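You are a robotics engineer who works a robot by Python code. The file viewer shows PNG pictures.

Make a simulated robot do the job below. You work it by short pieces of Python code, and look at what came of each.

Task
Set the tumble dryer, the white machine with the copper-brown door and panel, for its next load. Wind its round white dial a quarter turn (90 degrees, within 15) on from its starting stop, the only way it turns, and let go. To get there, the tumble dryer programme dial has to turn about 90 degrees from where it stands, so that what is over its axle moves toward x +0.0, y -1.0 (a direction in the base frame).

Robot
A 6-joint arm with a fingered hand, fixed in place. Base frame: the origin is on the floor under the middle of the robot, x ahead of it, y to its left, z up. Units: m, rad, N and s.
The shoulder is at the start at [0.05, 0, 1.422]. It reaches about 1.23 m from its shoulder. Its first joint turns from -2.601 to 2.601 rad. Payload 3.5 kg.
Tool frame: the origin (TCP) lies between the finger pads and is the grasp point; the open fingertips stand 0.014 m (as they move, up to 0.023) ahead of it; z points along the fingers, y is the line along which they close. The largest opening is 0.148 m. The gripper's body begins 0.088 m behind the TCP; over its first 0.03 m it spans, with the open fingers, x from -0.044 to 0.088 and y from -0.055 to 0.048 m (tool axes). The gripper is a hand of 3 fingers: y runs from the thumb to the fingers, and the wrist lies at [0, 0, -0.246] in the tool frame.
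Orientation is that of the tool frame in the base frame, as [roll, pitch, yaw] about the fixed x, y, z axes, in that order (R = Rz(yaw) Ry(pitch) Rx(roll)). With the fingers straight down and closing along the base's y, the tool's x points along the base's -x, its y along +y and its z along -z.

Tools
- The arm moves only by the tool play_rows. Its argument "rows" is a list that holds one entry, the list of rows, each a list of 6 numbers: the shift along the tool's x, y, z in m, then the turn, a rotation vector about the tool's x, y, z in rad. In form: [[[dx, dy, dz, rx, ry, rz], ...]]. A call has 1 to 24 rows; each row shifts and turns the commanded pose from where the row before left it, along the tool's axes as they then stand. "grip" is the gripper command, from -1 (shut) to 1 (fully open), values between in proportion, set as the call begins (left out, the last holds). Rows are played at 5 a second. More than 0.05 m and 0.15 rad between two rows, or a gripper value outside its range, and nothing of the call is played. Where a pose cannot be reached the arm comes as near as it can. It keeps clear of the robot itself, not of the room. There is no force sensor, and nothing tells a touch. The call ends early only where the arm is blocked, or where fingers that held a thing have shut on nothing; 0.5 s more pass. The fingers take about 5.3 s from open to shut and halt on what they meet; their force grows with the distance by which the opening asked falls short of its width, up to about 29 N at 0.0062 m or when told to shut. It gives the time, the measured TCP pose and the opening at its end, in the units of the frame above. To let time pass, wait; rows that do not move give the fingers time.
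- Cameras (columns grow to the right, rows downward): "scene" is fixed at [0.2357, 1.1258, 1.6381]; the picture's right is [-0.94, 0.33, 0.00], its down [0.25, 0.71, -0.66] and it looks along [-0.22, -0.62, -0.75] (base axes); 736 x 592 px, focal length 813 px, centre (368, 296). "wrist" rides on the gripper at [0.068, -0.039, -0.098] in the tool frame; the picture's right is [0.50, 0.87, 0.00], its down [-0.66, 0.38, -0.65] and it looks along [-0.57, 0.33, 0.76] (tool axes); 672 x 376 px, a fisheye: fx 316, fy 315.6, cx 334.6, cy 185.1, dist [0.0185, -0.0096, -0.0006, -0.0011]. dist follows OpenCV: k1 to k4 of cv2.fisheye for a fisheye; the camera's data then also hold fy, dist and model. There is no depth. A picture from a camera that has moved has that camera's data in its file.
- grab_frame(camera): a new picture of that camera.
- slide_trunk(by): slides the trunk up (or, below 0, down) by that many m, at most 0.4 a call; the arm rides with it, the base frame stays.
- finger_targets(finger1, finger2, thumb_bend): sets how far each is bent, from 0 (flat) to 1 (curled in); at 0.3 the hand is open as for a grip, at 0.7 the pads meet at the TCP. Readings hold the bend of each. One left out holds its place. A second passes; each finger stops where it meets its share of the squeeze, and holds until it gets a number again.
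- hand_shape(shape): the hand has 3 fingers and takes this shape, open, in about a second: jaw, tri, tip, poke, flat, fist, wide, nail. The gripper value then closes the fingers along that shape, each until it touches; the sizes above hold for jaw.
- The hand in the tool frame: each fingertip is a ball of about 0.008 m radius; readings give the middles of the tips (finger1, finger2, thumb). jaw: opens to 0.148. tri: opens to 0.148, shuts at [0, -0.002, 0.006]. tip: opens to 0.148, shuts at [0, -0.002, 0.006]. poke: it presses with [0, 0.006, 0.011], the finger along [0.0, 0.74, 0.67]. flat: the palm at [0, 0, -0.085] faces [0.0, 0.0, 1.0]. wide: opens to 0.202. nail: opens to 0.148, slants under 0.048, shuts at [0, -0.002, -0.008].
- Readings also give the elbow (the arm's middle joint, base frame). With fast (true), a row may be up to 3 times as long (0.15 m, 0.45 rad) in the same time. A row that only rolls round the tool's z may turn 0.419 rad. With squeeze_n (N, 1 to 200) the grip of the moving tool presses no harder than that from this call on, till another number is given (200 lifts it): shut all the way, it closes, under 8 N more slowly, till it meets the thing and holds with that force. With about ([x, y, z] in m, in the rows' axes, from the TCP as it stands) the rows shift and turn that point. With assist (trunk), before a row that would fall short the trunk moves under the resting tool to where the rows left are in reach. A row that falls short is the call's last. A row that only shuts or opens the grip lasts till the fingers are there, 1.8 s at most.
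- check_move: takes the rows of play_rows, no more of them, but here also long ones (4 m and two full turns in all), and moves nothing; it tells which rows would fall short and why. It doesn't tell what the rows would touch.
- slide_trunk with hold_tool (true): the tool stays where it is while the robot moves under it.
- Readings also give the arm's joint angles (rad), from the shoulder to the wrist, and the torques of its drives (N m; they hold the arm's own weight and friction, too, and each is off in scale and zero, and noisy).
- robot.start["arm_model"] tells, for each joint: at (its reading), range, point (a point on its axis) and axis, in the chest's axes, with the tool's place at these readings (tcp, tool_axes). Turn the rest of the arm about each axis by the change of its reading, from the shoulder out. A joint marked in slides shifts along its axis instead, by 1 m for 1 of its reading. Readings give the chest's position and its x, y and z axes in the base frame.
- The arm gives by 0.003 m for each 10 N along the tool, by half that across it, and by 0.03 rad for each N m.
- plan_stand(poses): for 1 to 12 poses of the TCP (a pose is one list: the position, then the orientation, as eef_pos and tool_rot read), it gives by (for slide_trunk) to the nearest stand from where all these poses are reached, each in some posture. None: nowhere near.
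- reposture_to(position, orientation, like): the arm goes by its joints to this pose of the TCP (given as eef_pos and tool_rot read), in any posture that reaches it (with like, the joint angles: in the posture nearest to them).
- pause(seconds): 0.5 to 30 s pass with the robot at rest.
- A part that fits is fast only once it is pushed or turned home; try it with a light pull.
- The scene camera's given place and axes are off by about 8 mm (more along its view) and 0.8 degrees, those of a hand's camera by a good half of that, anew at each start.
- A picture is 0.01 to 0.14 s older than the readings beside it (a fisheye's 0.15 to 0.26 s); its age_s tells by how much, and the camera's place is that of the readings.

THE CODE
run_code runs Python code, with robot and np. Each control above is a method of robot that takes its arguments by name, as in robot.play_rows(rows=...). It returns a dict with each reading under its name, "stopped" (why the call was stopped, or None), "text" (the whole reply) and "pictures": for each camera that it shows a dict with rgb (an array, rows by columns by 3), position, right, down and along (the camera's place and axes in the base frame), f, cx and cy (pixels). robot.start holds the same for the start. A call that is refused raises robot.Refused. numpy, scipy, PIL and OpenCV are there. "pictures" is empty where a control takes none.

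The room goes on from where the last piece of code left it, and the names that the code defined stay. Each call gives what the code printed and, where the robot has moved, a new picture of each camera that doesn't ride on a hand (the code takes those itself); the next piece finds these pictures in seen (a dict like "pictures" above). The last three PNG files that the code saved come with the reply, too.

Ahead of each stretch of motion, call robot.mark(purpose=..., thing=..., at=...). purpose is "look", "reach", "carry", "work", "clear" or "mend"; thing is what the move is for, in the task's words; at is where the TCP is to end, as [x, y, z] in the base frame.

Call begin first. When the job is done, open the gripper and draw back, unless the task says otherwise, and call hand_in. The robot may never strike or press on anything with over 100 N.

Request:
begin()

```text
The code runs in /workdir/runs/start0.
time_s: 0.0
eef_pos: [0.0239, 0.7171, 1.1755]
tool_rot: [-3.141, -0.001, 3.141]
finger_gap: 0.148
shape: jaw
bend: [0.3, 0.3, 0.3]
fingertips: [[0.0717, 0.0408, 0.0067], [-0.0707, 0.0411, 0.0054], [0.0002, -0.0821, 0.0054]]
joint angles: [-1.607, 0.0, 0.122, 0.155, 0.0, -1.571, 0.037]
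joint torques: [0.09, -0.07, 0.22, 0.09, 0.02, -0.05, 0.0]
elbow: [0.0246, 0.6161, 1.4238]
trunk travel left (down, up): [-0.937, 0.033]
chest position: [-0.0001, -0.0004, 1.422]
chest axes: [[1.0, -0.0002, 0.0], [0.0002, 1.0, -0.0002], [0.0, 0.0002, 1.0]]
at 0 s; pictures: scene
```

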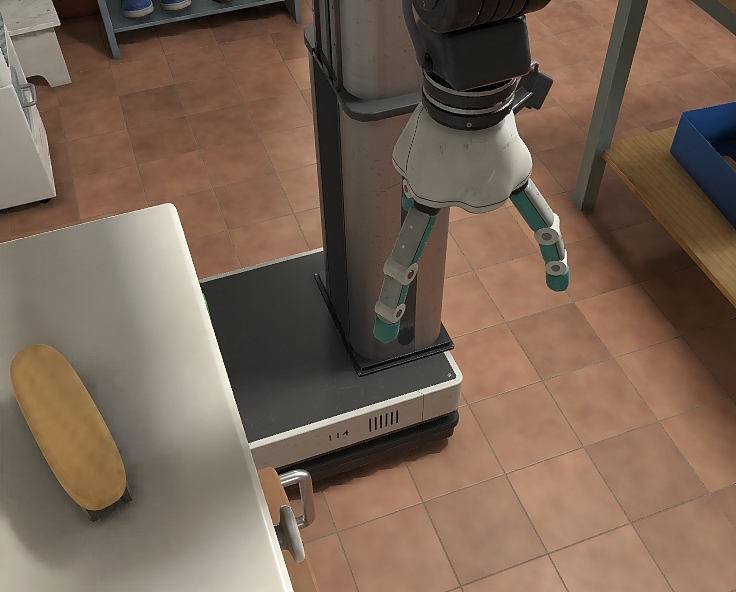

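```python
from PIL import Image
import json
s=robot.start
print({k:v for k,v in s.items() if k not in('pictures','text')})
for c in ['scene','wrist']:
    r=robot.grab_frame(camera=c)
    p=r['pictures'][c]
    print({k:v for k,v in p.items() if k!='rgb'})
    Image.fromarray(p['rgb']).resize((p['rgb'].shape[1]*2,p['rgb'].shape[0]*2),Image.LANCZOS).save(c+'.png')
    if c=='scene':
        P0=p
        Image.fromarray(p['rgb']).crop((220,430,380,592)).resize((960,972),Image.LANCZOS).save('crop.png')
    else: W0=p
```

```text
{'stopped': None, 'time_s': 0.0, 'eef_pos': [0.0239, 0.7171, 1.1755], 'tool_rot': [-3.141, -0.001, 3.141], 'finger_gap': 0.148, 'shape': 'jaw', 'bend': [0.3, 0.3, 0.3], 'fingertips': [[0.0717, 0.0408, 0.0067], [-0.0707, 0.0411, 0.0054], [0.0002, -0.0821, 0.0054]], 'joint angles': [-1.607, 0.0, 0.122, 0.155, 0.0, -1.571, 0.037], 'joint torques': [0.09, -0.07, 0.22, 0.09, 0.02, -0.05, 0.0], 'elbow': [0.0246, 0.6161, 1.4238], 'trunk travel left (down, up)': [-0.937, 0.033], 'chest position': [-0.0001, -0.0004, 1.422], 'chest axes': [[1.0, -0.0002, 0.0], [0.0002, 1.0, -0.0002], [0.0, 0.0002, 1.0]], 'arm_model': {'at': [-1.60692, 0.0, 0.1227, 0.15516, 0.0, -1.5708, 0.0363], 'range': [[-2.56563, 2.56563], [0.0, 0.0], [0.0, 0.27925], [0.0, 0.27925], [-2.86234, 2.86234], [-2.00713, 2.00713], [-3.00197, 3.00197]], 'point': [[0.05, -0.0002, -0.1099], [0.05, -0.0003, 0.0001], [0.0341, 0.4421, 0.0001], [0.0277, 0.6171, 0.0002], [0.0277, 0.6171, 0.0002], [0.0241, 0.7171, 0.0002], [0.0241, 0.7171, -0.0648]], 'axis': [[0.0, 0.0002, -1.0], [0.0, 0.0, 0.0], [-0.0361, 0.9994, 0.0002], [-0.0361, 0.9994, 0.0002], [-0.0361, 0.9994, 0.0002], [0.9993, 0.0361, 0.0], [0.0, 0.0002, -1.0]], 'slides': [False, False, True, True, False, False, False], 'tcp': [0.0241, 0.7171, -0.2455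], 'tool_axes': [[-1.0, 0.0002, 0.0], [0.0002, 1.0, 0.0002], [0.0, 0.0002, -1.0]]}}
{'position': array([0.2357, 1.1258, 1.6381]), 'right': array([-0.9441,  0.3296,  0.    ]), 'down': array([ 0.2481,  0.7104, -0.6586]), 'along': array([-0.2171, -0.6218, -0.7525]), 'f': 813.3, 'cx': 368.0, 'cy': 296.0, 'age_s': 0.065}
{'position': array([-0.0439,  0.6778,  1.2729]), 'right': array([-4.995e-01,  8.663e-01,  4.000e-04]), 'down': array([0.6555, 0.3777, 0.654 ]), 'along': array([ 0.5664,  0.3269, -0.7565]), 'f': 316.0, 'cx': 334.6, 'cy': 185.1, 'fy': 315.6, 'dist': array([ 0.0185, -0.0096, -0.0006, -0.0011]), 'model': 'fisheye', 'age_s': 0.163}
at 0 s; pictures: scene.png, crop.png, wrist.png
```

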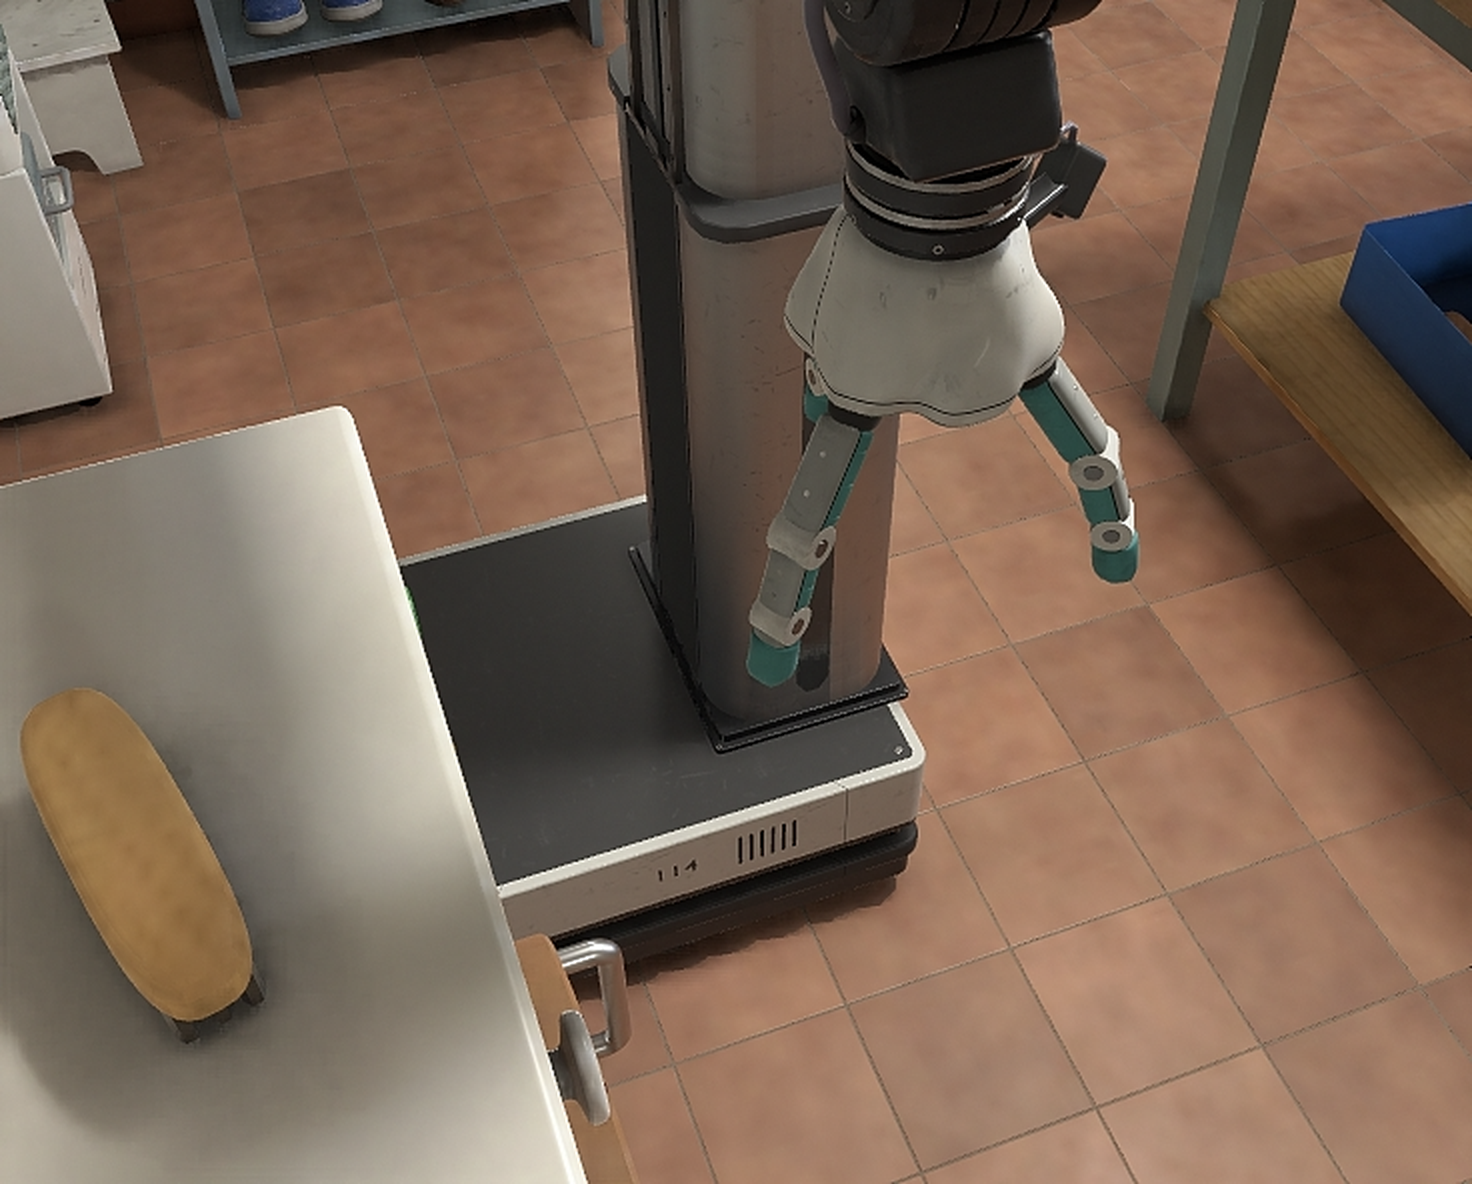

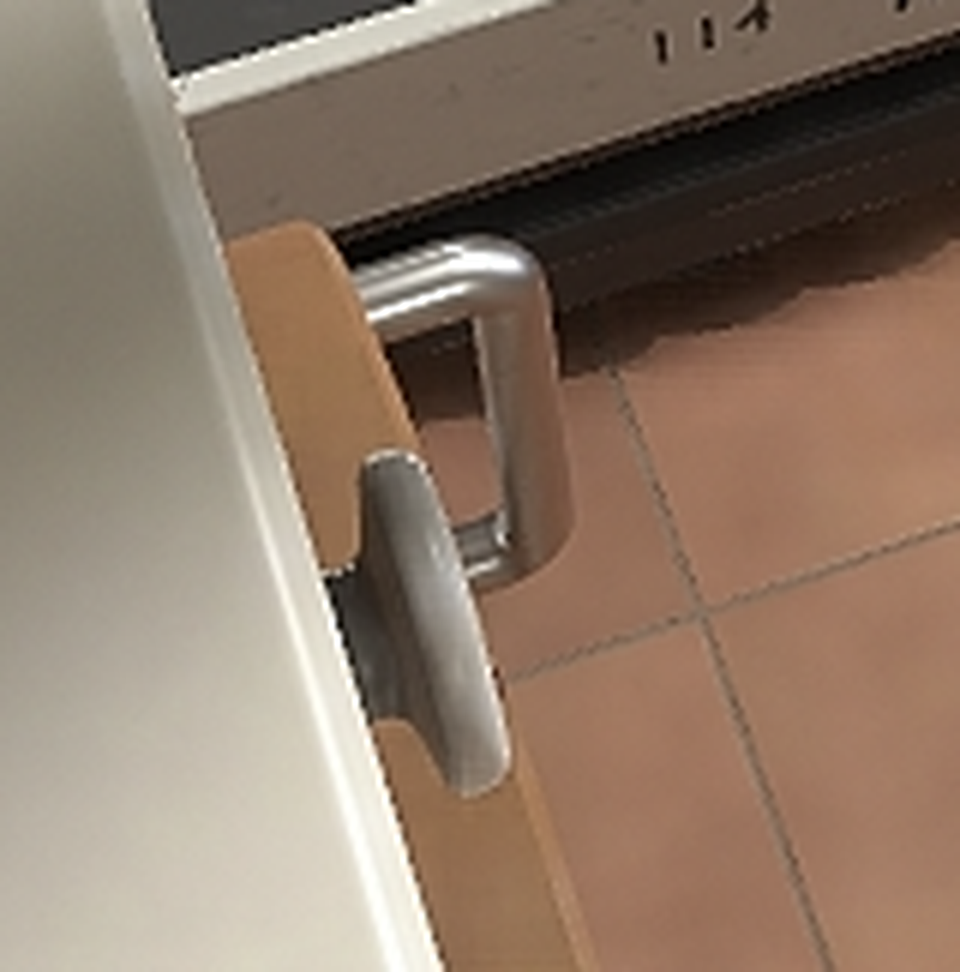

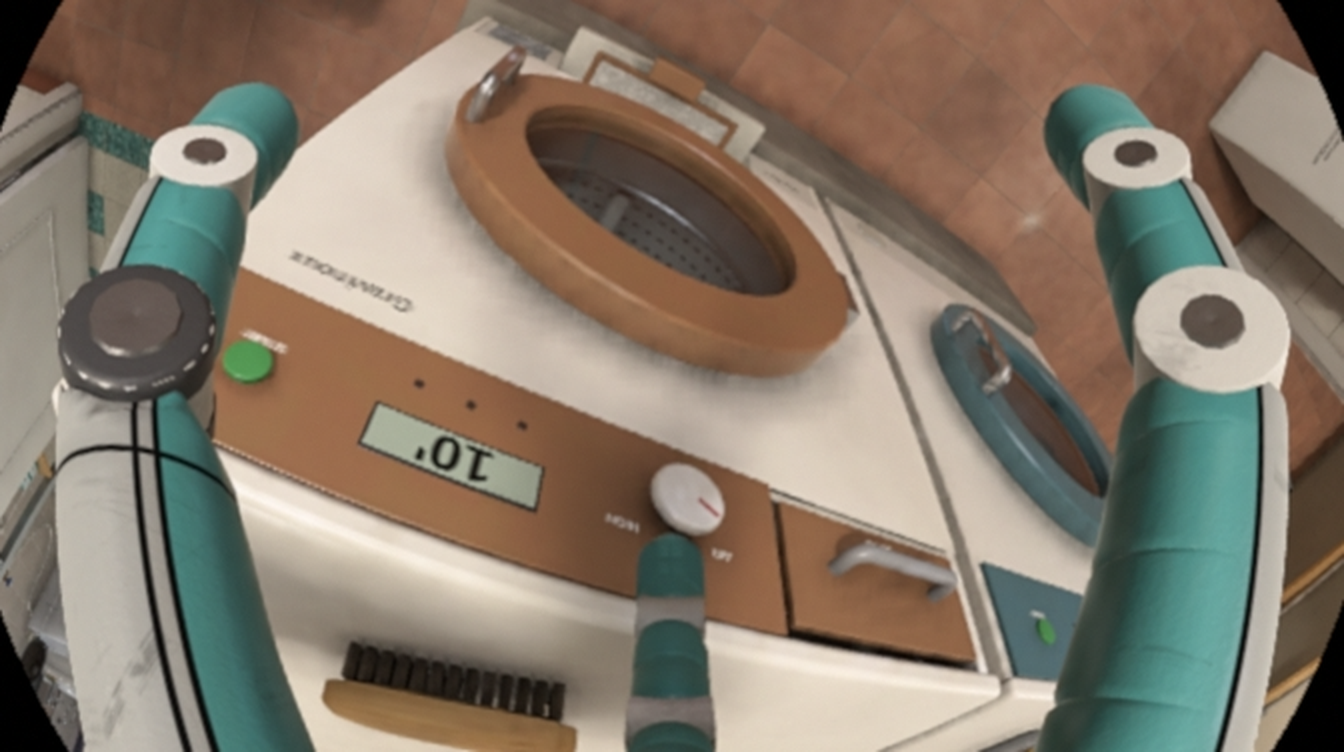

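```python
import cv2
from scipy.spatial.transform import Rotation as Rot
def ray(p,u,v):
    if p.get('model')=='fisheye':
        K=np.array([[p['f'],0,p['cx']],[0,p['fy'],p['cy']],[0,0,1.]])
        xd,yd=(u-p['cx'])/p['f'],(v-p['cy'])/p['fy']
        td=np.hypot(xd,yd); t=td;k=p['dist']
        for i in range(30): t=td/(1+k[0]*t**2+k[1]*t**4+k[2]*t**6+k[3]*t**8)
        d=np.array([xd/td*np.sin(t),yd/td*np.sin(t),np.cos(t)])
    else: d=np.array([(u-p['cx'])/p['f'],(v-p['cy'])/p['f'],1])
    w=d[0]*p['right']+d[1]*p['down']+d[2]*p['along']
    return np.array(p['position']),w/np.linalg.norm(w)
def proj(p,X):
    d=np.array(X)-p['position']; x,y,z=d@p['right'],d@p['down'],d@p['along']
    if p.get('model')=='fisheye':
        r=np.hypot(x,y);t=np.arctan2(r,z);k=p['dist'];td=t*(1+k[0]*t**2+k[1]*t**4+k[2]*t**6+k[3]*t**8)
        return np.array([p['cx']+p['f']*td*x/r,p['cy']+p['fy']*td*y/r]).T
    return np.array([p['cx']+p['f']*x/z,p['cy']+p['f']*y/z]).T
def tri(rs):
    A=np.zeros((3,3));b=np.zeros(3)
    for o,d in rs:
        M=np.eye(3)-np.outer(d,d);A+=M;b+=M@o
    X=np.linalg.solve(A,b)
    return X,[np.linalg.norm(np.cross(X-o,d)) for o,d in rs]
print('dial',tri([ray(P0,220+455/6,430+620/6),ray(W0,344,248)]))
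print('green',tri([ray(P0,206,302),ray(W0,124,180)]))
print('handle top',tri([ray(P0,220+500/6,430+275/6),ray(W0,239,51)]))
Image.fromarray(W0['rgb']).crop((290,210,400,300)).resize((1100,900),Image.BICUBIC).save('crop.png')
for z in [0.85,0.9,0.95,1.0,1.05]:
  out=[]
  for uv in [(175,208),(248,440),(292,590)]:
    o,d=ray(P0,*uv); out.append((o+d*(z-o[2])/d[2]).round(3))
  print(out)
for n,t in zip('12t',s['fingertips']):
    R=Rot.from_euler('xyz',s['tool_rot']).as_matrix()
    X=np.array(s['eef_pos'])+R@t
    print(n,proj(P0,X),proj(W0,X))
```

```text
dial (array([0.20195461, 0.84003019, 1.04197735]), [np.float64(0.007110022069277252), np.float64(0.007110022069277204)])
green (array([0.21683929, 0.58549856, 1.05220166]), [np.float64(0.009623808936125548), np.float64(0.009623808936125352)])
handle top (array([0.15779744, 0.62175278, 0.74219101]), [np.float64(0.01582645709581547), np.float64(0.015826457095815545)])
[array([0.213, 0.227, 0.85 ]), array([0.205, 0.632, 0.85 ]), array([0.205, 0.811, 0.85 ])]
[array([0.214, 0.284, 0.9  ]), array([0.207, 0.663, 0.9  ]), array([0.206, 0.831, 0.9  ])]
[array([0.216, 0.341, 0.95 ]), array([0.209, 0.695, 0.95 ]), array([0.208, 0.851, 0.95 ])]
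[array([0.217, 0.398, 1.   ]), array([0.211, 0.726, 1.   ]), array([0.21 , 0.871, 1.   ])]
[array([0.219, 0.455, 1.05 ]), array([0.213, 0.757, 1.05 ]), array([0.212, 0.891, 1.05 ])]
1 [553.04700575 267.41772456] [520.98337761  79.84778813]
2 [383.98590504 312.10725745] [335.24069403 275.76437038]
t [412.43915132 188.36449093] [147.85123189  82.21226799]
at 0 s; pictures: crop.png
```

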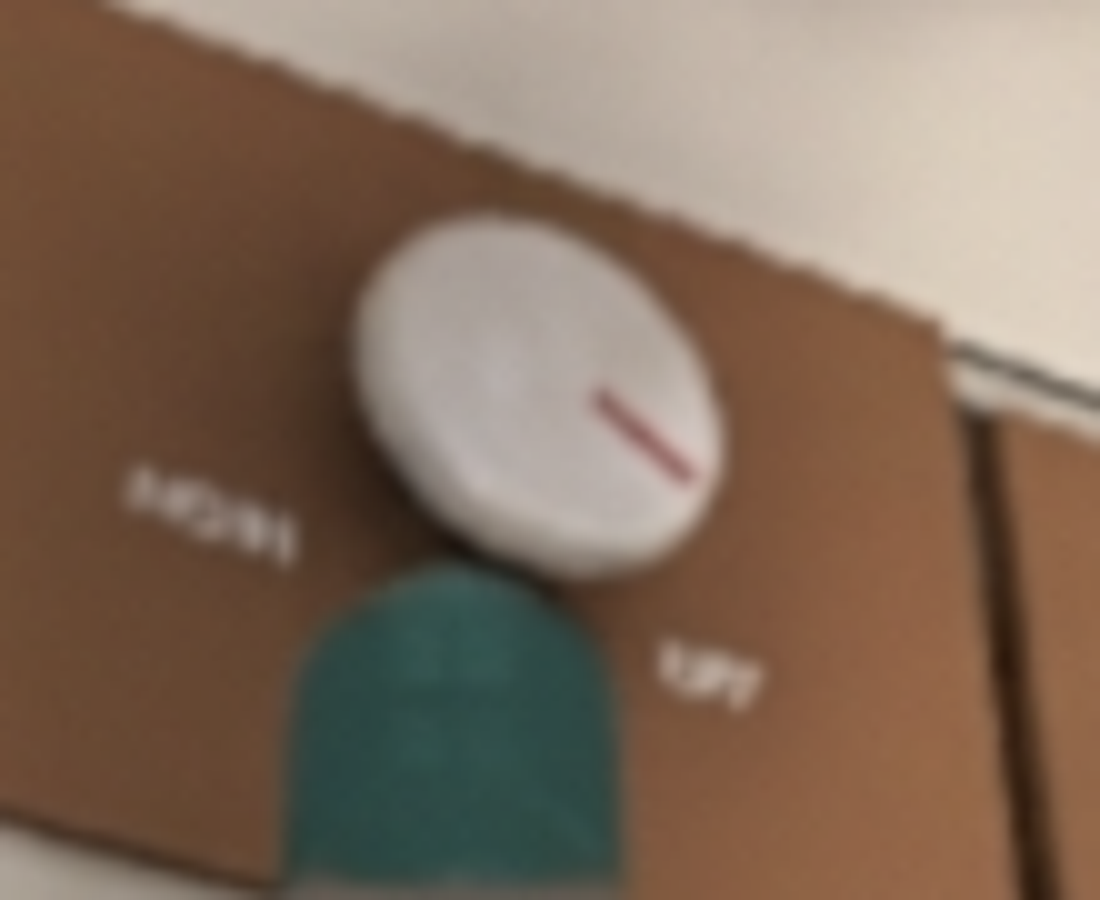

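```python
from PIL import ImageDraw
def avg(c,n=5):
    ps=[robot.grab_frame(camera=c)['pictures'][c] for i in range(n)]
    p=dict(ps[-1]);p['rgb']=np.mean([q['rgb'].astype(float) for q in ps],0).round().astype(np.uint8);return p
def crops(p,cs,h=35,sc=7,name='crop.png',cols=3):
    n=len(cs);rows=(n+cols-1)//cols
    out=Image.new('RGB',(2*h*sc*min(cols,n),2*h*sc*rows))
    for i,(u,v) in enumerate(cs):
        im=Image.fromarray(p['rgb']).crop((u-h,v-h,u+h,v+h)).resize((2*h*sc,2*h*sc),Image.BICUBIC)
        d=ImageDraw.Draw(im)
        for a in range((u-h)//10*10+10,u+h,10):
            x=(a-(u-h)+.5)*sc;d.line([x,0,x,8],fill='yellow');d.text((x-8,10),str(a),fill='yellow')
            for b in range((v-h)//10*10+10,v+h,10):
                y=(b-(v-h)+.5)*sc;d.ellipse([x-1,y-1,x+1,y+1],fill='yellow')
        for b in range((v-h)//10*10+10,v+h,10):
            y=(b-(v-h)+.5)*sc;d.text((2,y-5),str(b),fill='yellow')
        out.paste(im,(i%cols*2*h*sc,i//cols*2*h*sc))
    out.save(name)
crops(P0,[(556,270),(388,320),(408,200),(290,530),(205,300),(172,215)],name='a.png')
crops(W0,[(548,68),(335,285),(122,68),(344,248),(124,180),(248,45)],name='b.png')
for uv in [(586,210),(600,152),(736,300)]:
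    o,d=ray(P0,*uv);print([(o+d*(z-o[2])/d[2]).round(3) for z in (0,0.2,0.3)])
Rg=np.array([[0,0,1],[0,1,0],[-1,0,0.]])
R0=Rot.from_euler('xyz',s['tool_rot']).as_matrix();p0=np.array(s['eef_pos'])
eg=Rot.from_matrix(Rg).as_euler('xyz');print(eg)
print(robot.plan_stand(poses=[[0.12,0.84,1.04,*eg],[0.2,0.84,1.04,*eg]])['text'])
print(robot.check_move(rows=[[list(R0.T@(np.array([0.11,0.84,1.04])-p0))+list(Rot.from_matrix(R0.T@Rg).as_rotvec())]])['text'])
```

```text
[array([-0.955, -0.334,  0.   ]), array([-0.81 , -0.156,  0.2  ]), array([-0.737, -0.067,  0.3  ])]
[array([-1.13 , -0.558,  0.   ]), array([-0.964, -0.352,  0.2  ]), array([-0.88 , -0.249,  0.3  ])]
[array([-1.158,  0.109, -0.   ]), array([-0.988,  0.233,  0.2  ]), array([-0.903,  0.295,  0.3  ])]
[-0.          1.57079633  0.        ]
by: None
would fall short: row 1 (row 1: the arm can't take that pose from this posture; short by 0.201 m and 1.571 rad; no clear posture reaches the last pose from here; with assist the robot looks for a place from which the rows are in reach)
fingertips at the last pose, as now bent (base frame): [[0.116, 0.881, 0.97], [0.116, 0.881, 1.112], [0.116, 0.758, 1.04]]
at 0 s; pictures: scene, a.png, b.png
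```

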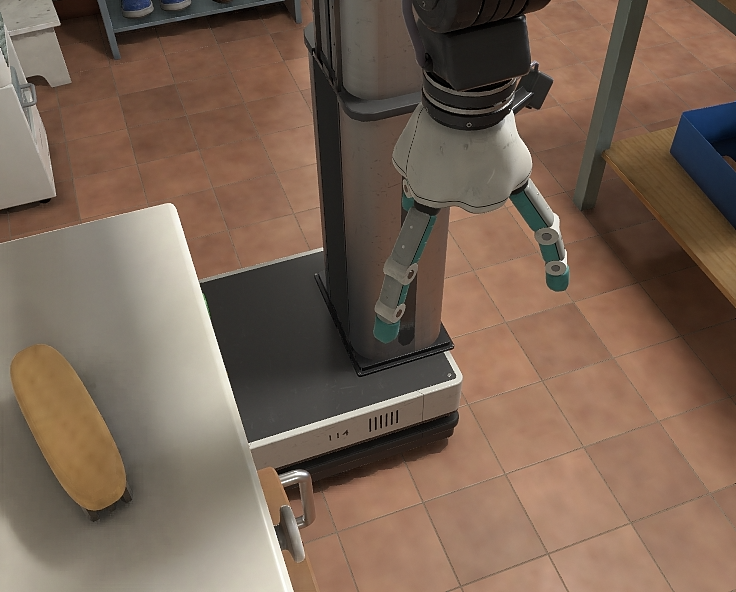

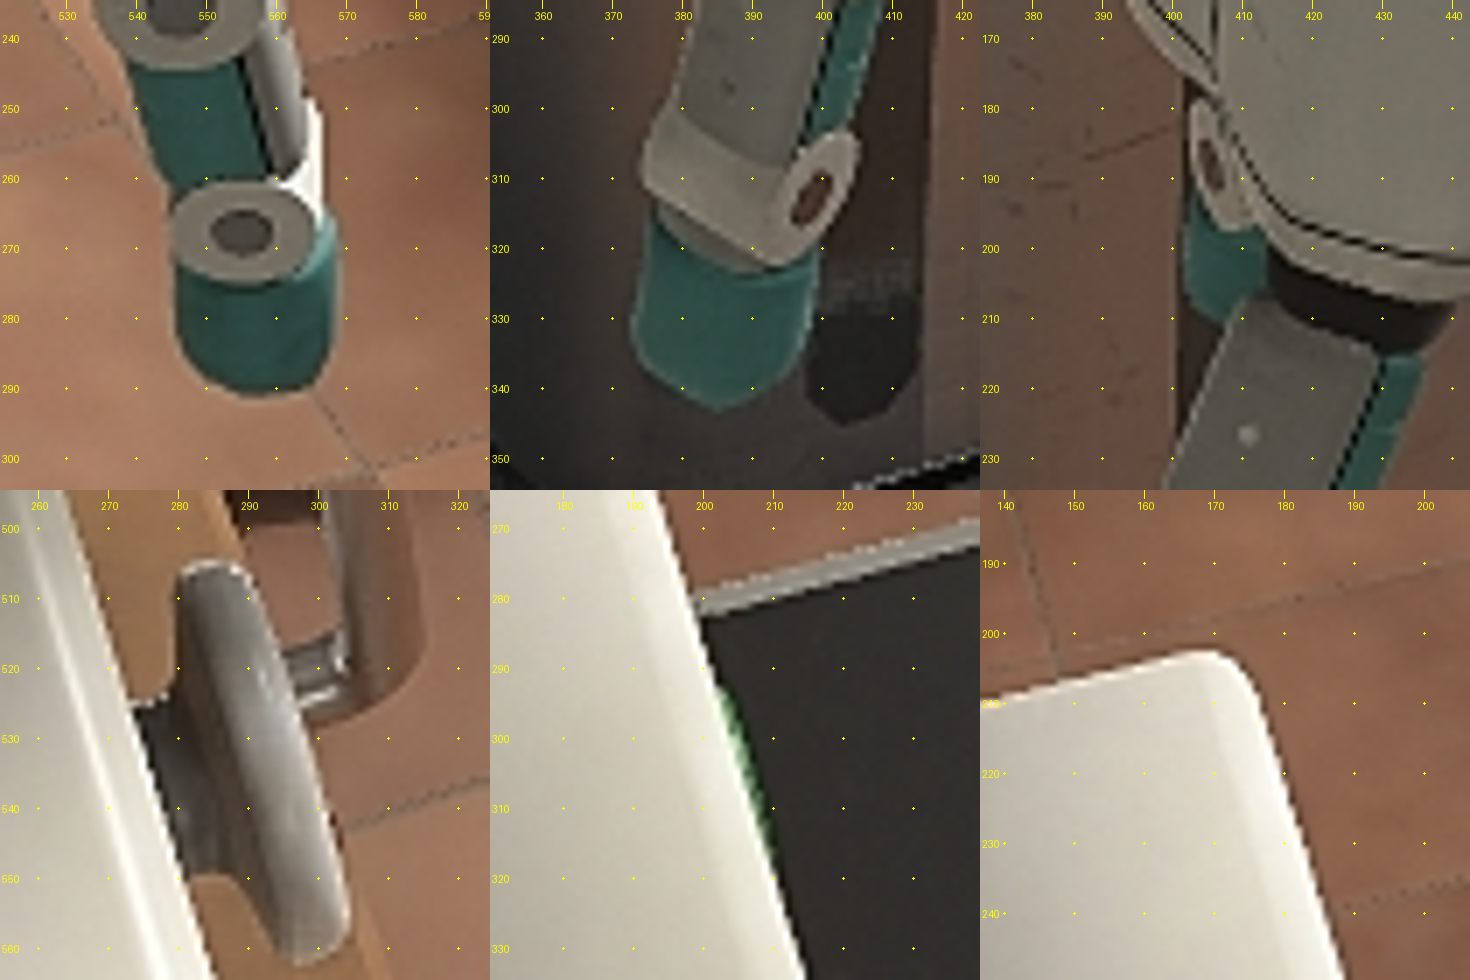

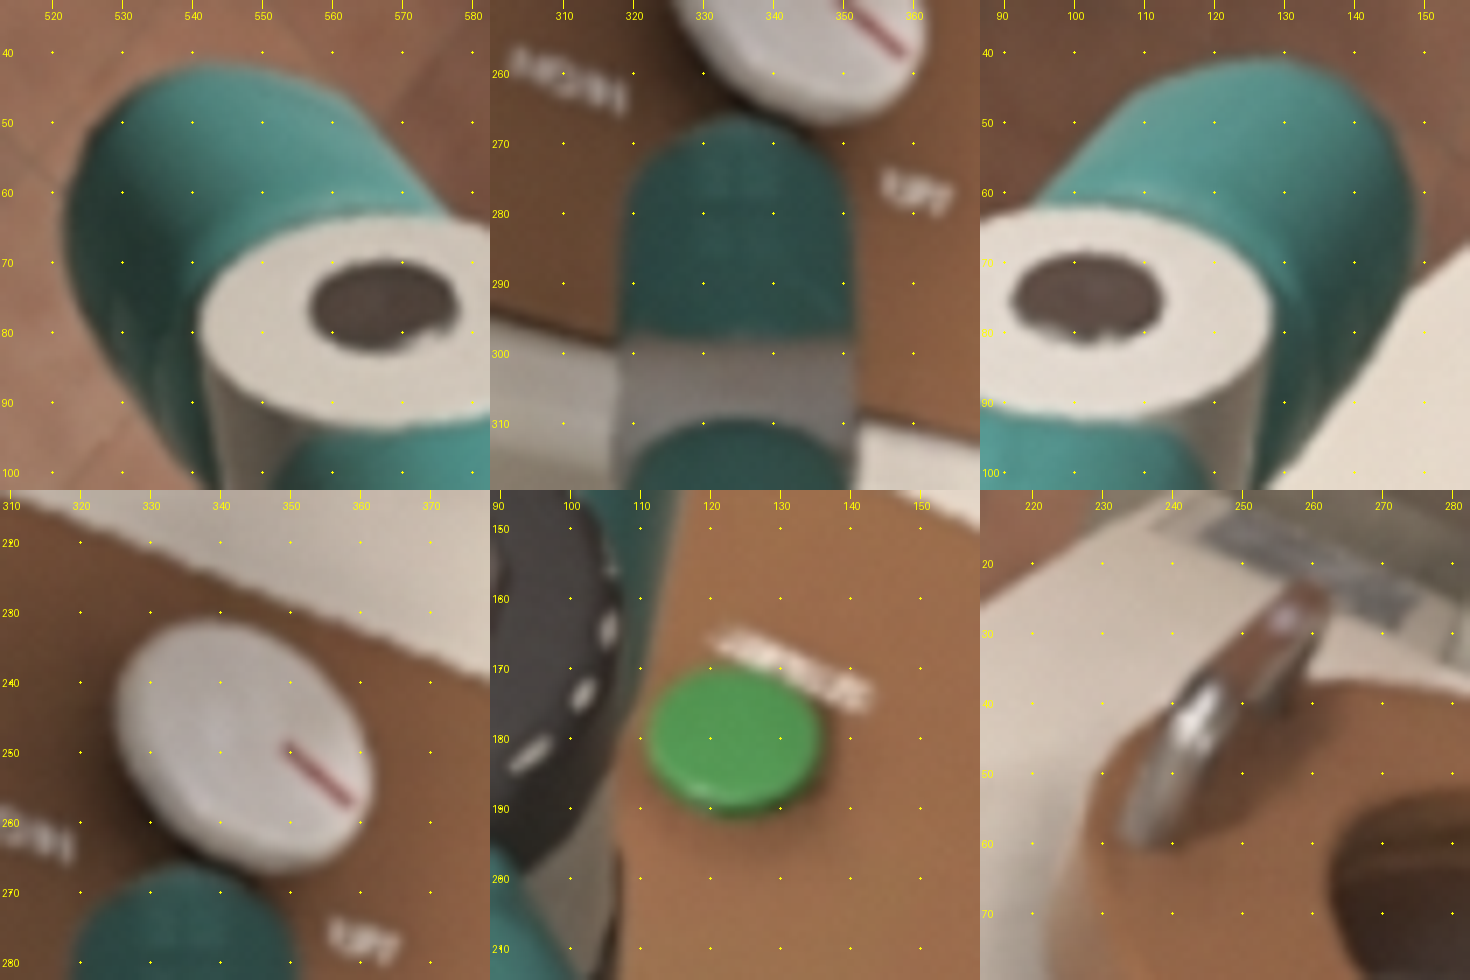

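```python
import warnings;warnings.filterwarnings('ignore')
from scipy.optimize import least_squares
def adj(p,x):
    q=dict(p);M=np.array([p['right'],p['down'],p['along']]).T
    q['position']=p['position']+M@x[:3];M=M@Rot.from_rotvec(x[3:6]).as_matrix()
    q['right'],q['down'],q['along']=M.T;return q
tips=[p0+R0@np.array(t) for t in ([0.071,0.041,0.006],[-0.071,0.041,0.006],[0,-0.082,0.006])]
sT=[(557,280),(385.3,330.5),(411.5,201)];wT=[(545,64),(335,282.5),(126,63)]
com=[((294.5,533),(344,248)),((204.5,306),(123.3,179.5)),((303,476),(243.5,42))]
def res(x):
    S=adj(P0,x[:6]);W=adj(W0,x[6:12]);r=[x[:6]/[.005,.005,.01,.009,.009,.009],x[6:12]/[.003,.003,.007,.005,.005,.005]]
    for t,a,b in zip(tips,sT,wT): r+=[(proj(S,t)-a)/1.5,(proj(W,t)-b)/2.5]
    for i,(a,b) in enumerate(com):
        X=x[12+3*i:15+3*i];r+=[(proj(S,X)-a)/2,(proj(W,X)-b)/1.5]
    return np.concatenate(r)
f=least_squares(res,np.r_[np.zeros(12),.2,.84,1.04,.21,.58,1.05,.16,.62,.74],x_scale=.01)
np.set_printoptions(precision=4,suppress=True,linewidth=150)
print(f.x[:6],f.x[6:12],f.x[12:].reshape(-1,3),f.fun,sep='\n')
def row(pa,Ra,pb,Rb): return [float(v) for v in list(Ra.T@(np.array(pb)-pa))+list(Rot.from_matrix(Ra.T@Rb).as_rotvec())]
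def Rr(a): return Rg@Rot.from_euler('z',a,degrees=True).as_matrix()
for a in (-90,-45,0,45,90):
  for x in (.11,.2):
    print(a,x,robot.check_move(rows=[[row(p0,R0,[x,.84,1.422],Rr(a))]])['text'].split('\n')[0], robot.plan_stand(poses=[[x,0.84,1.04,*Rot.from_matrix(Rr(a)).as_euler('xyz')]])['text'])
for z in (1.02,1.03,1.05,1.06,1.07): print(z,robot.plan_stand(poses=[[.2,0.84,z,*eg]])['text'])
```

```text
[ 0.0002 -0.0061  0.0124  0.0102 -0.0015  0.0143]
[-0.0004  0.0018  0.0165  0.0018  0.0028 -0.0001]
[[0.1961 0.8298 1.0499]
 [0.2115 0.5906 1.0612]
 [0.1484 0.6218 0.7599]]
[ 0.0392 -1.2216  1.2364  1.1357 -0.1687  1.5834 -0.1352  0.5919  2.3509  0.3681  0.5609 -0.0191 -0.079   0.0951 -0.2148  0.3032 -0.0217 -0.771
 -0.1034 -0.6008  0.7247  0.7158 -0.2605  0.4397 -0.5284 -0.288   0.5903 -0.2504  0.1294  0.2275 -0.2057  0.0637 -0.4787 -0.2922  0.5286 -0.2002]
-90 0.11 would fall short: row 1 (row 1: the arm can't take that pose from this posture; short by 0.289 m and 2.077 rad; no clear posture reaches the last pose from here; with assist the robot looks for a place from which the rows are in reach) by: None
-90 0.2 would fall short: row 1 (row 1: the arm can't take that pose from this posture; short by 0.326 m and 2.077 rad; another posture of the arm reaches the last pose; with assist the robot looks for a place from which the rows are in reach) by: None
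-45 0.11 would fall short: row 1 (row 1: the arm can't take that pose from this posture; short by 0.289 m and 1.71 rad; no clear posture reaches the last pose from here; with assist the robot looks for a place from which the rows are in reach) by: None
-45 0.2 would fall short: row 1 (row 1: the arm can't take that pose from this posture; short by 0.327 m and 1.71 rad; another posture of the arm reaches the last pose; with assist the robot looks for a place from which the rows are in reach) by: None
0 0.11 would fall short: row 1 (row 1: the arm can't take that pose from this posture; short by 0.289 m and 1.571 rad; no clear posture reaches the last pose from here; with assist the robot looks for a place from which the rows are in reach) by: None
0 0.2 would fall short: row 1 (row 1: the arm can't take that pose from this posture; short by 0.327 m and 1.571 rad; another posture of the arm reaches the last pose; with assist the robot looks for a place from which the rows are in reach) by: None
45 0.11 would fall short: row 1 (row 1: the arm can't take that pose from this posture; short by 0.289 m and 1.71 rad; no clear posture reaches the last pose from here; with assist the robot looks for a place from which the rows are in reach) by: None
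45 0.2 would fall short: row 1 (row 1: the arm can't take that pose from this posture; short by 0.327 m and 1.71 rad; another posture of the arm reaches the last pose; with assist the robot looks for a place from which the rows are in reach) by: None
90 0.11 would fall short: row 1 (row 1: the arm can't take that pose from this posture; short by 0.289 m and 2.077 rad; no clear posture reaches the last pose from here; with assist the robot looks for a place from which the rows are in reach) by: None
90 0.2 would fall short: row 1 (row 1: the arm can't take that pose from this posture; short by 0.326 m and 2.077 rad; another posture of the arm reaches the last pose; with assist the robot looks for a place from which the rows are in reach) by: None
1.02 by: -0.4
1.03 by: None
1.05 by: None
1.06 by: None
1.07 by: None
at 0 s; pictures: scene
```

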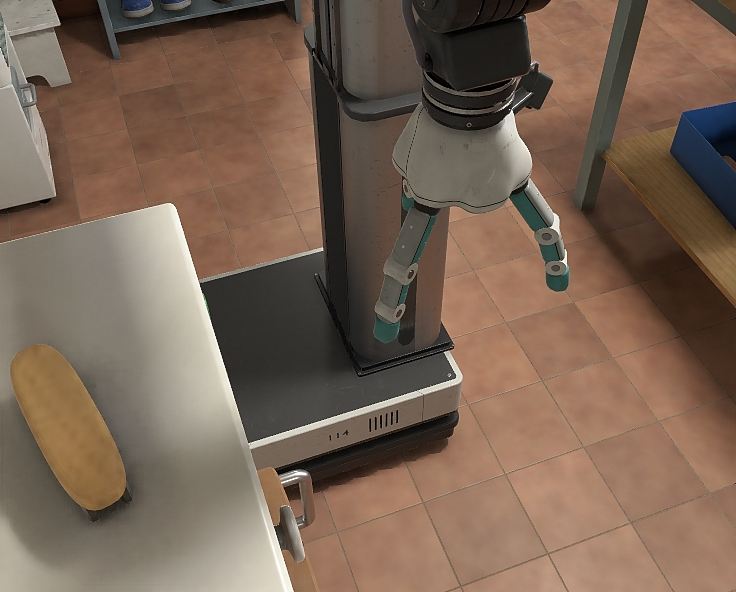

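```python
from scipy.spatial.transform import Slerp
L=0.2457
def wpath(pa,Ra,pb,Rb,n,ease=True):
    wa=pa-L*Ra[:,2];wb=np.array(pb)-L*Rb[:,2]
    sl=Slerp([0,1],Rot.from_matrix([Ra,Rb]));rows=[];p,R=pa,Ra;ps=[]
    for i in range(1,n+1):
        t=i/n
        if ease: t=0.5*t+0.5*(3*t*t-2*t**3)
        R2=sl(t).as_matrix();p2=wa+(wb-wa)*t+L*R2[:,2]
        rows.append(row(p,R,p2,R2));p,R=p2,R2;ps.append(p2)
    return rows,ps
for x in (.11,.12,.13,.14,.15,.16,.17,.18,.2):
    rows,ps=wpath(p0,R0,[x,.83,p0[2]+L],Rr(0),14)
    print(x,robot.check_move(rows=[rows])['text'].split('\n')[0])
```

```text
0.11 would fall short: row 10, 11, 12, 13, 14 (row 10: the arm would meet the robot's body; short by 0.016 m and 0.07 rad; no clear posture reaches the last pose from here; with assist the robot looks for a place from which the rows are in reach)
0.12 would fall short: row 11, 12, 13, 14 (row 11: the arm would meet the robot's body; short by 0.025 m and 0.105 rad; no clear posture reaches the last pose from here; with assist the robot looks for a place from which the rows are in reach)
0.13 would fall short: row 12, 13, 14 (row 12: the arm would meet the robot's body; short by 0.027 m and 0.105 rad; no clear posture reaches the last pose from here; with assist the robot looks for a place from which the rows are in reach)
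0.14 would fall short: row 13, 14 (row 13: the arm would meet the robot's body; short by 0.019 m and 0.07 rad; no clear posture reaches the last pose from here; it does with the tool turned by [0.0, 0.0, 0.524] rad about the base axes; with assist the robot looks for a place from which the rows are in reach)
0.15 every row is in reach
0.16 every row is in reach
0.17 every row is in reach
0.18 every row is in reach
0.2 every row is in reach
at 0 s; pictures: scene
```

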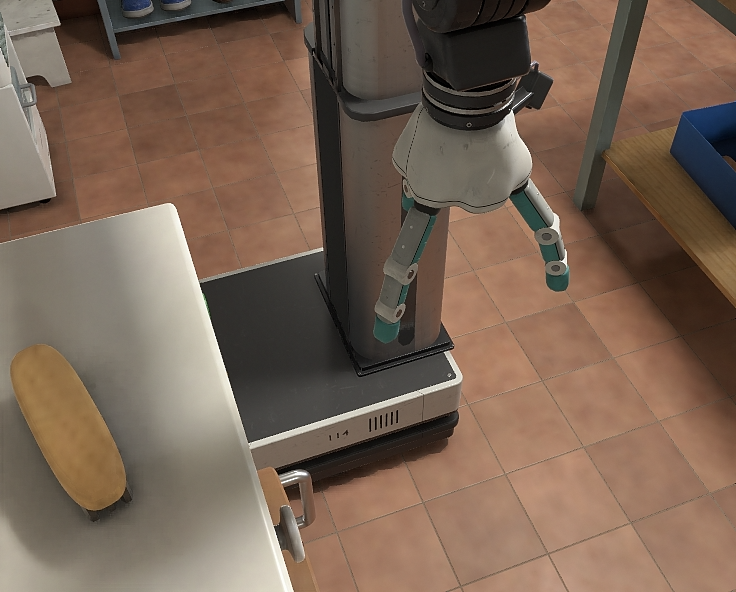

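```python
def pose(r): return np.array(r['eef_pos']),Rot.from_euler('xyz',r['tool_rot']).as_matrix()
rows,ps=wpath(p0,R0,[.152,.83,p0[2]+L],Rr(0),15)
chk=robot.check_move(rows=[rows])['text'];print(chk)
assert chk.startswith('every')
robot.mark(purpose='reach',thing='tumble dryer dial',at=[.152,.83,1.05])
r=robot.play_rows(rows=[rows],grip=0.15);print(r['text'])
r1=r
P1=robot.grab_frame(camera='scene')['pictures']['scene'];W1=robot.grab_frame(camera='wrist')['pictures']['wrist']
p,R=pose(r)
if r['stopped'] is None and p[0]<.156 and R[0,2]>.999:
    r=robot.slide_trunk(by=float(1.05-p[2]));print(r['text'])
    r2=r
    P2=robot.grab_frame(camera='scene')['pictures']['scene'];W2=robot.grab_frame(camera='wrist')['pictures']['wrist']
    Image.fromarray(W2['rgb']).resize((1344,752),Image.LANCZOS).save('wrist.png')
```

```text
every row is in reach
fingertips at the last pose, as now bent (base frame): [[0.158, 0.871, 1.351], [0.158, 0.871, 1.493], [0.158, 0.748, 1.422]]
time_s: 3.5
eef_pos: [0.1524, 0.8307, 1.4203]
tool_rot: [-2.433, 1.569, -2.429]
finger_gap: 0.0857
shape: jaw
bend: [0.47, 0.47, 0.48]
fingertips: [[0.0438, 0.0246, 0.0062], [-0.0435, 0.0249, 0.0055], [-0.0002, -0.0504, 0.0063]]
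joint angles: [-1.742, 0.0, 0.187, 0.216, -1.569, -1.742, 0.0]
joint torques: [-0.39, -0.08, -0.26, -0.37, -1.04, -0.05, -0.08]
elbow: [-0.0749, 0.7323, 1.4259]
joints allow a turn about the tool's z of: [2.967, -2.967]
trunk travel left (down, up): [-0.937, 0.033]
chest position: [-0.0001, -0.0003, 1.422]
chest axes: [[1.0, 0.0, 0.0], [0.0, 1.0, -0.0002], [0.0, 0.0002, 1.0]]
time_s: 8.2
eef_pos: [0.1524, 0.8313, 1.0509]
tool_rot: [1.321, 1.571, 1.319]
finger_gap: 0.0857
shape: jaw
bend: [0.47, 0.47, 0.48]
fingertips: [[0.0438, 0.0246, 0.0062], [-0.0435, 0.0249, 0.0055], [-0.0002, -0.0504, 0.0063]]
joint angles: [-1.742, 0.0, 0.187, 0.216, -1.571, -1.744, 0.0]
joint torques: [-0.38, -0.07, 0.2, 0.3, -0.87, -0.01, 0.0]
elbow: [-0.0768, 0.7305, 1.0515]
trunk travel left (down, up): [-0.566, 0.404]
chest position: [0.001, 0.0005, 1.0514]
chest axes: [[1.0, 0.0, 0.0], [0.0, 1.0, -0.0002], [0.0, 0.0002, 1.0]]
at 8 s; pictures: scene, wrist.png
```

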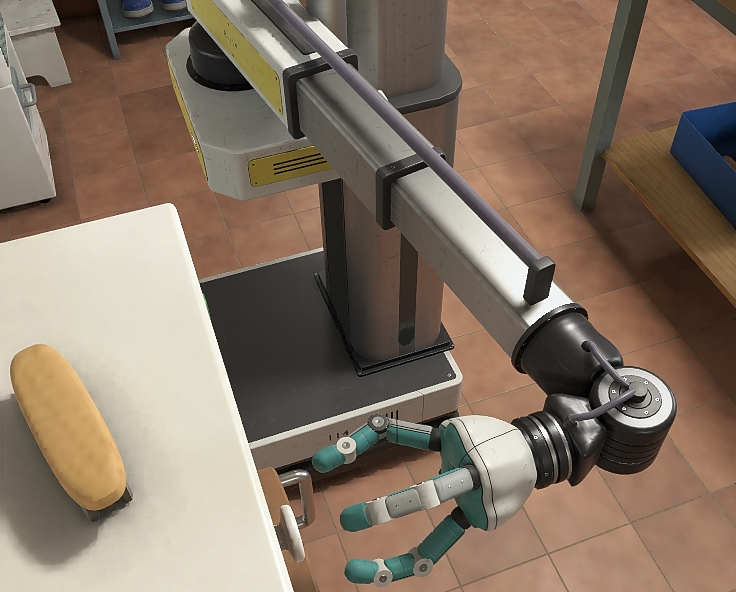

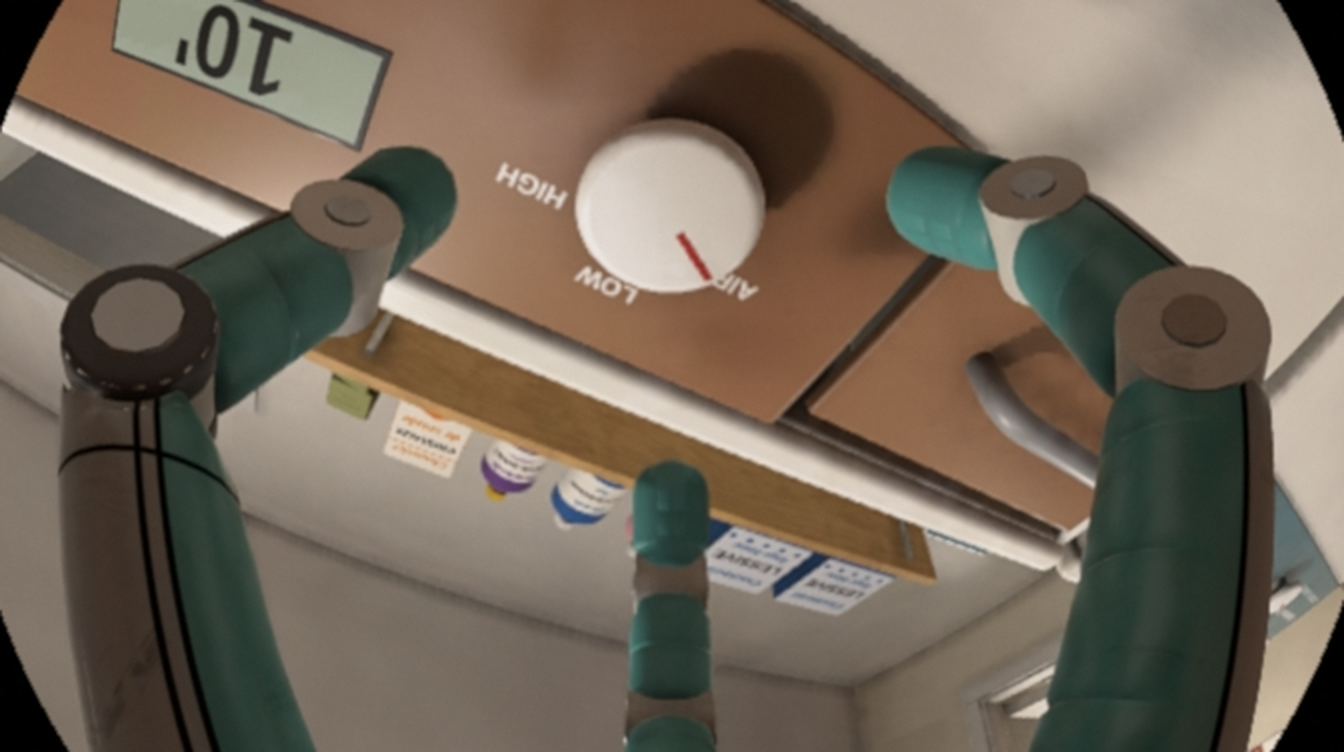

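```python
crops(P2,[(330,460),(355,518),(360,562),(290,530)],h=30,sc=8,name='a.png',cols=2)
crops(W2,[(468,100),(335,250),(204,98),(347,128),(188,50),(70,25),(390,205)],h=30,sc=6,name='b.png',cols=4)
crops(W0,[(186,212),(270,244),(394,312)],h=25,sc=9,name='c.png')
p2,R2=pose(r2)
for t in r2['fingertips']:
    X=p2+R2@t;print(proj(adj(P2,f.x[:6]),X),proj(adj(W2,f.x[6:12]),X))
print(proj(adj(W2,f.x[6:12]),f.x[12:15]))
```

```text
[352.3822 570.4702] [462.8974  96.1469]
[350.4003 519.7846] [332.4278 245.5204]
[320.8706 463.599 ] [202.0295  97.3617]
[331.3419 106.2131]
at 8 s; pictures: a.png, b.png, c.png
```

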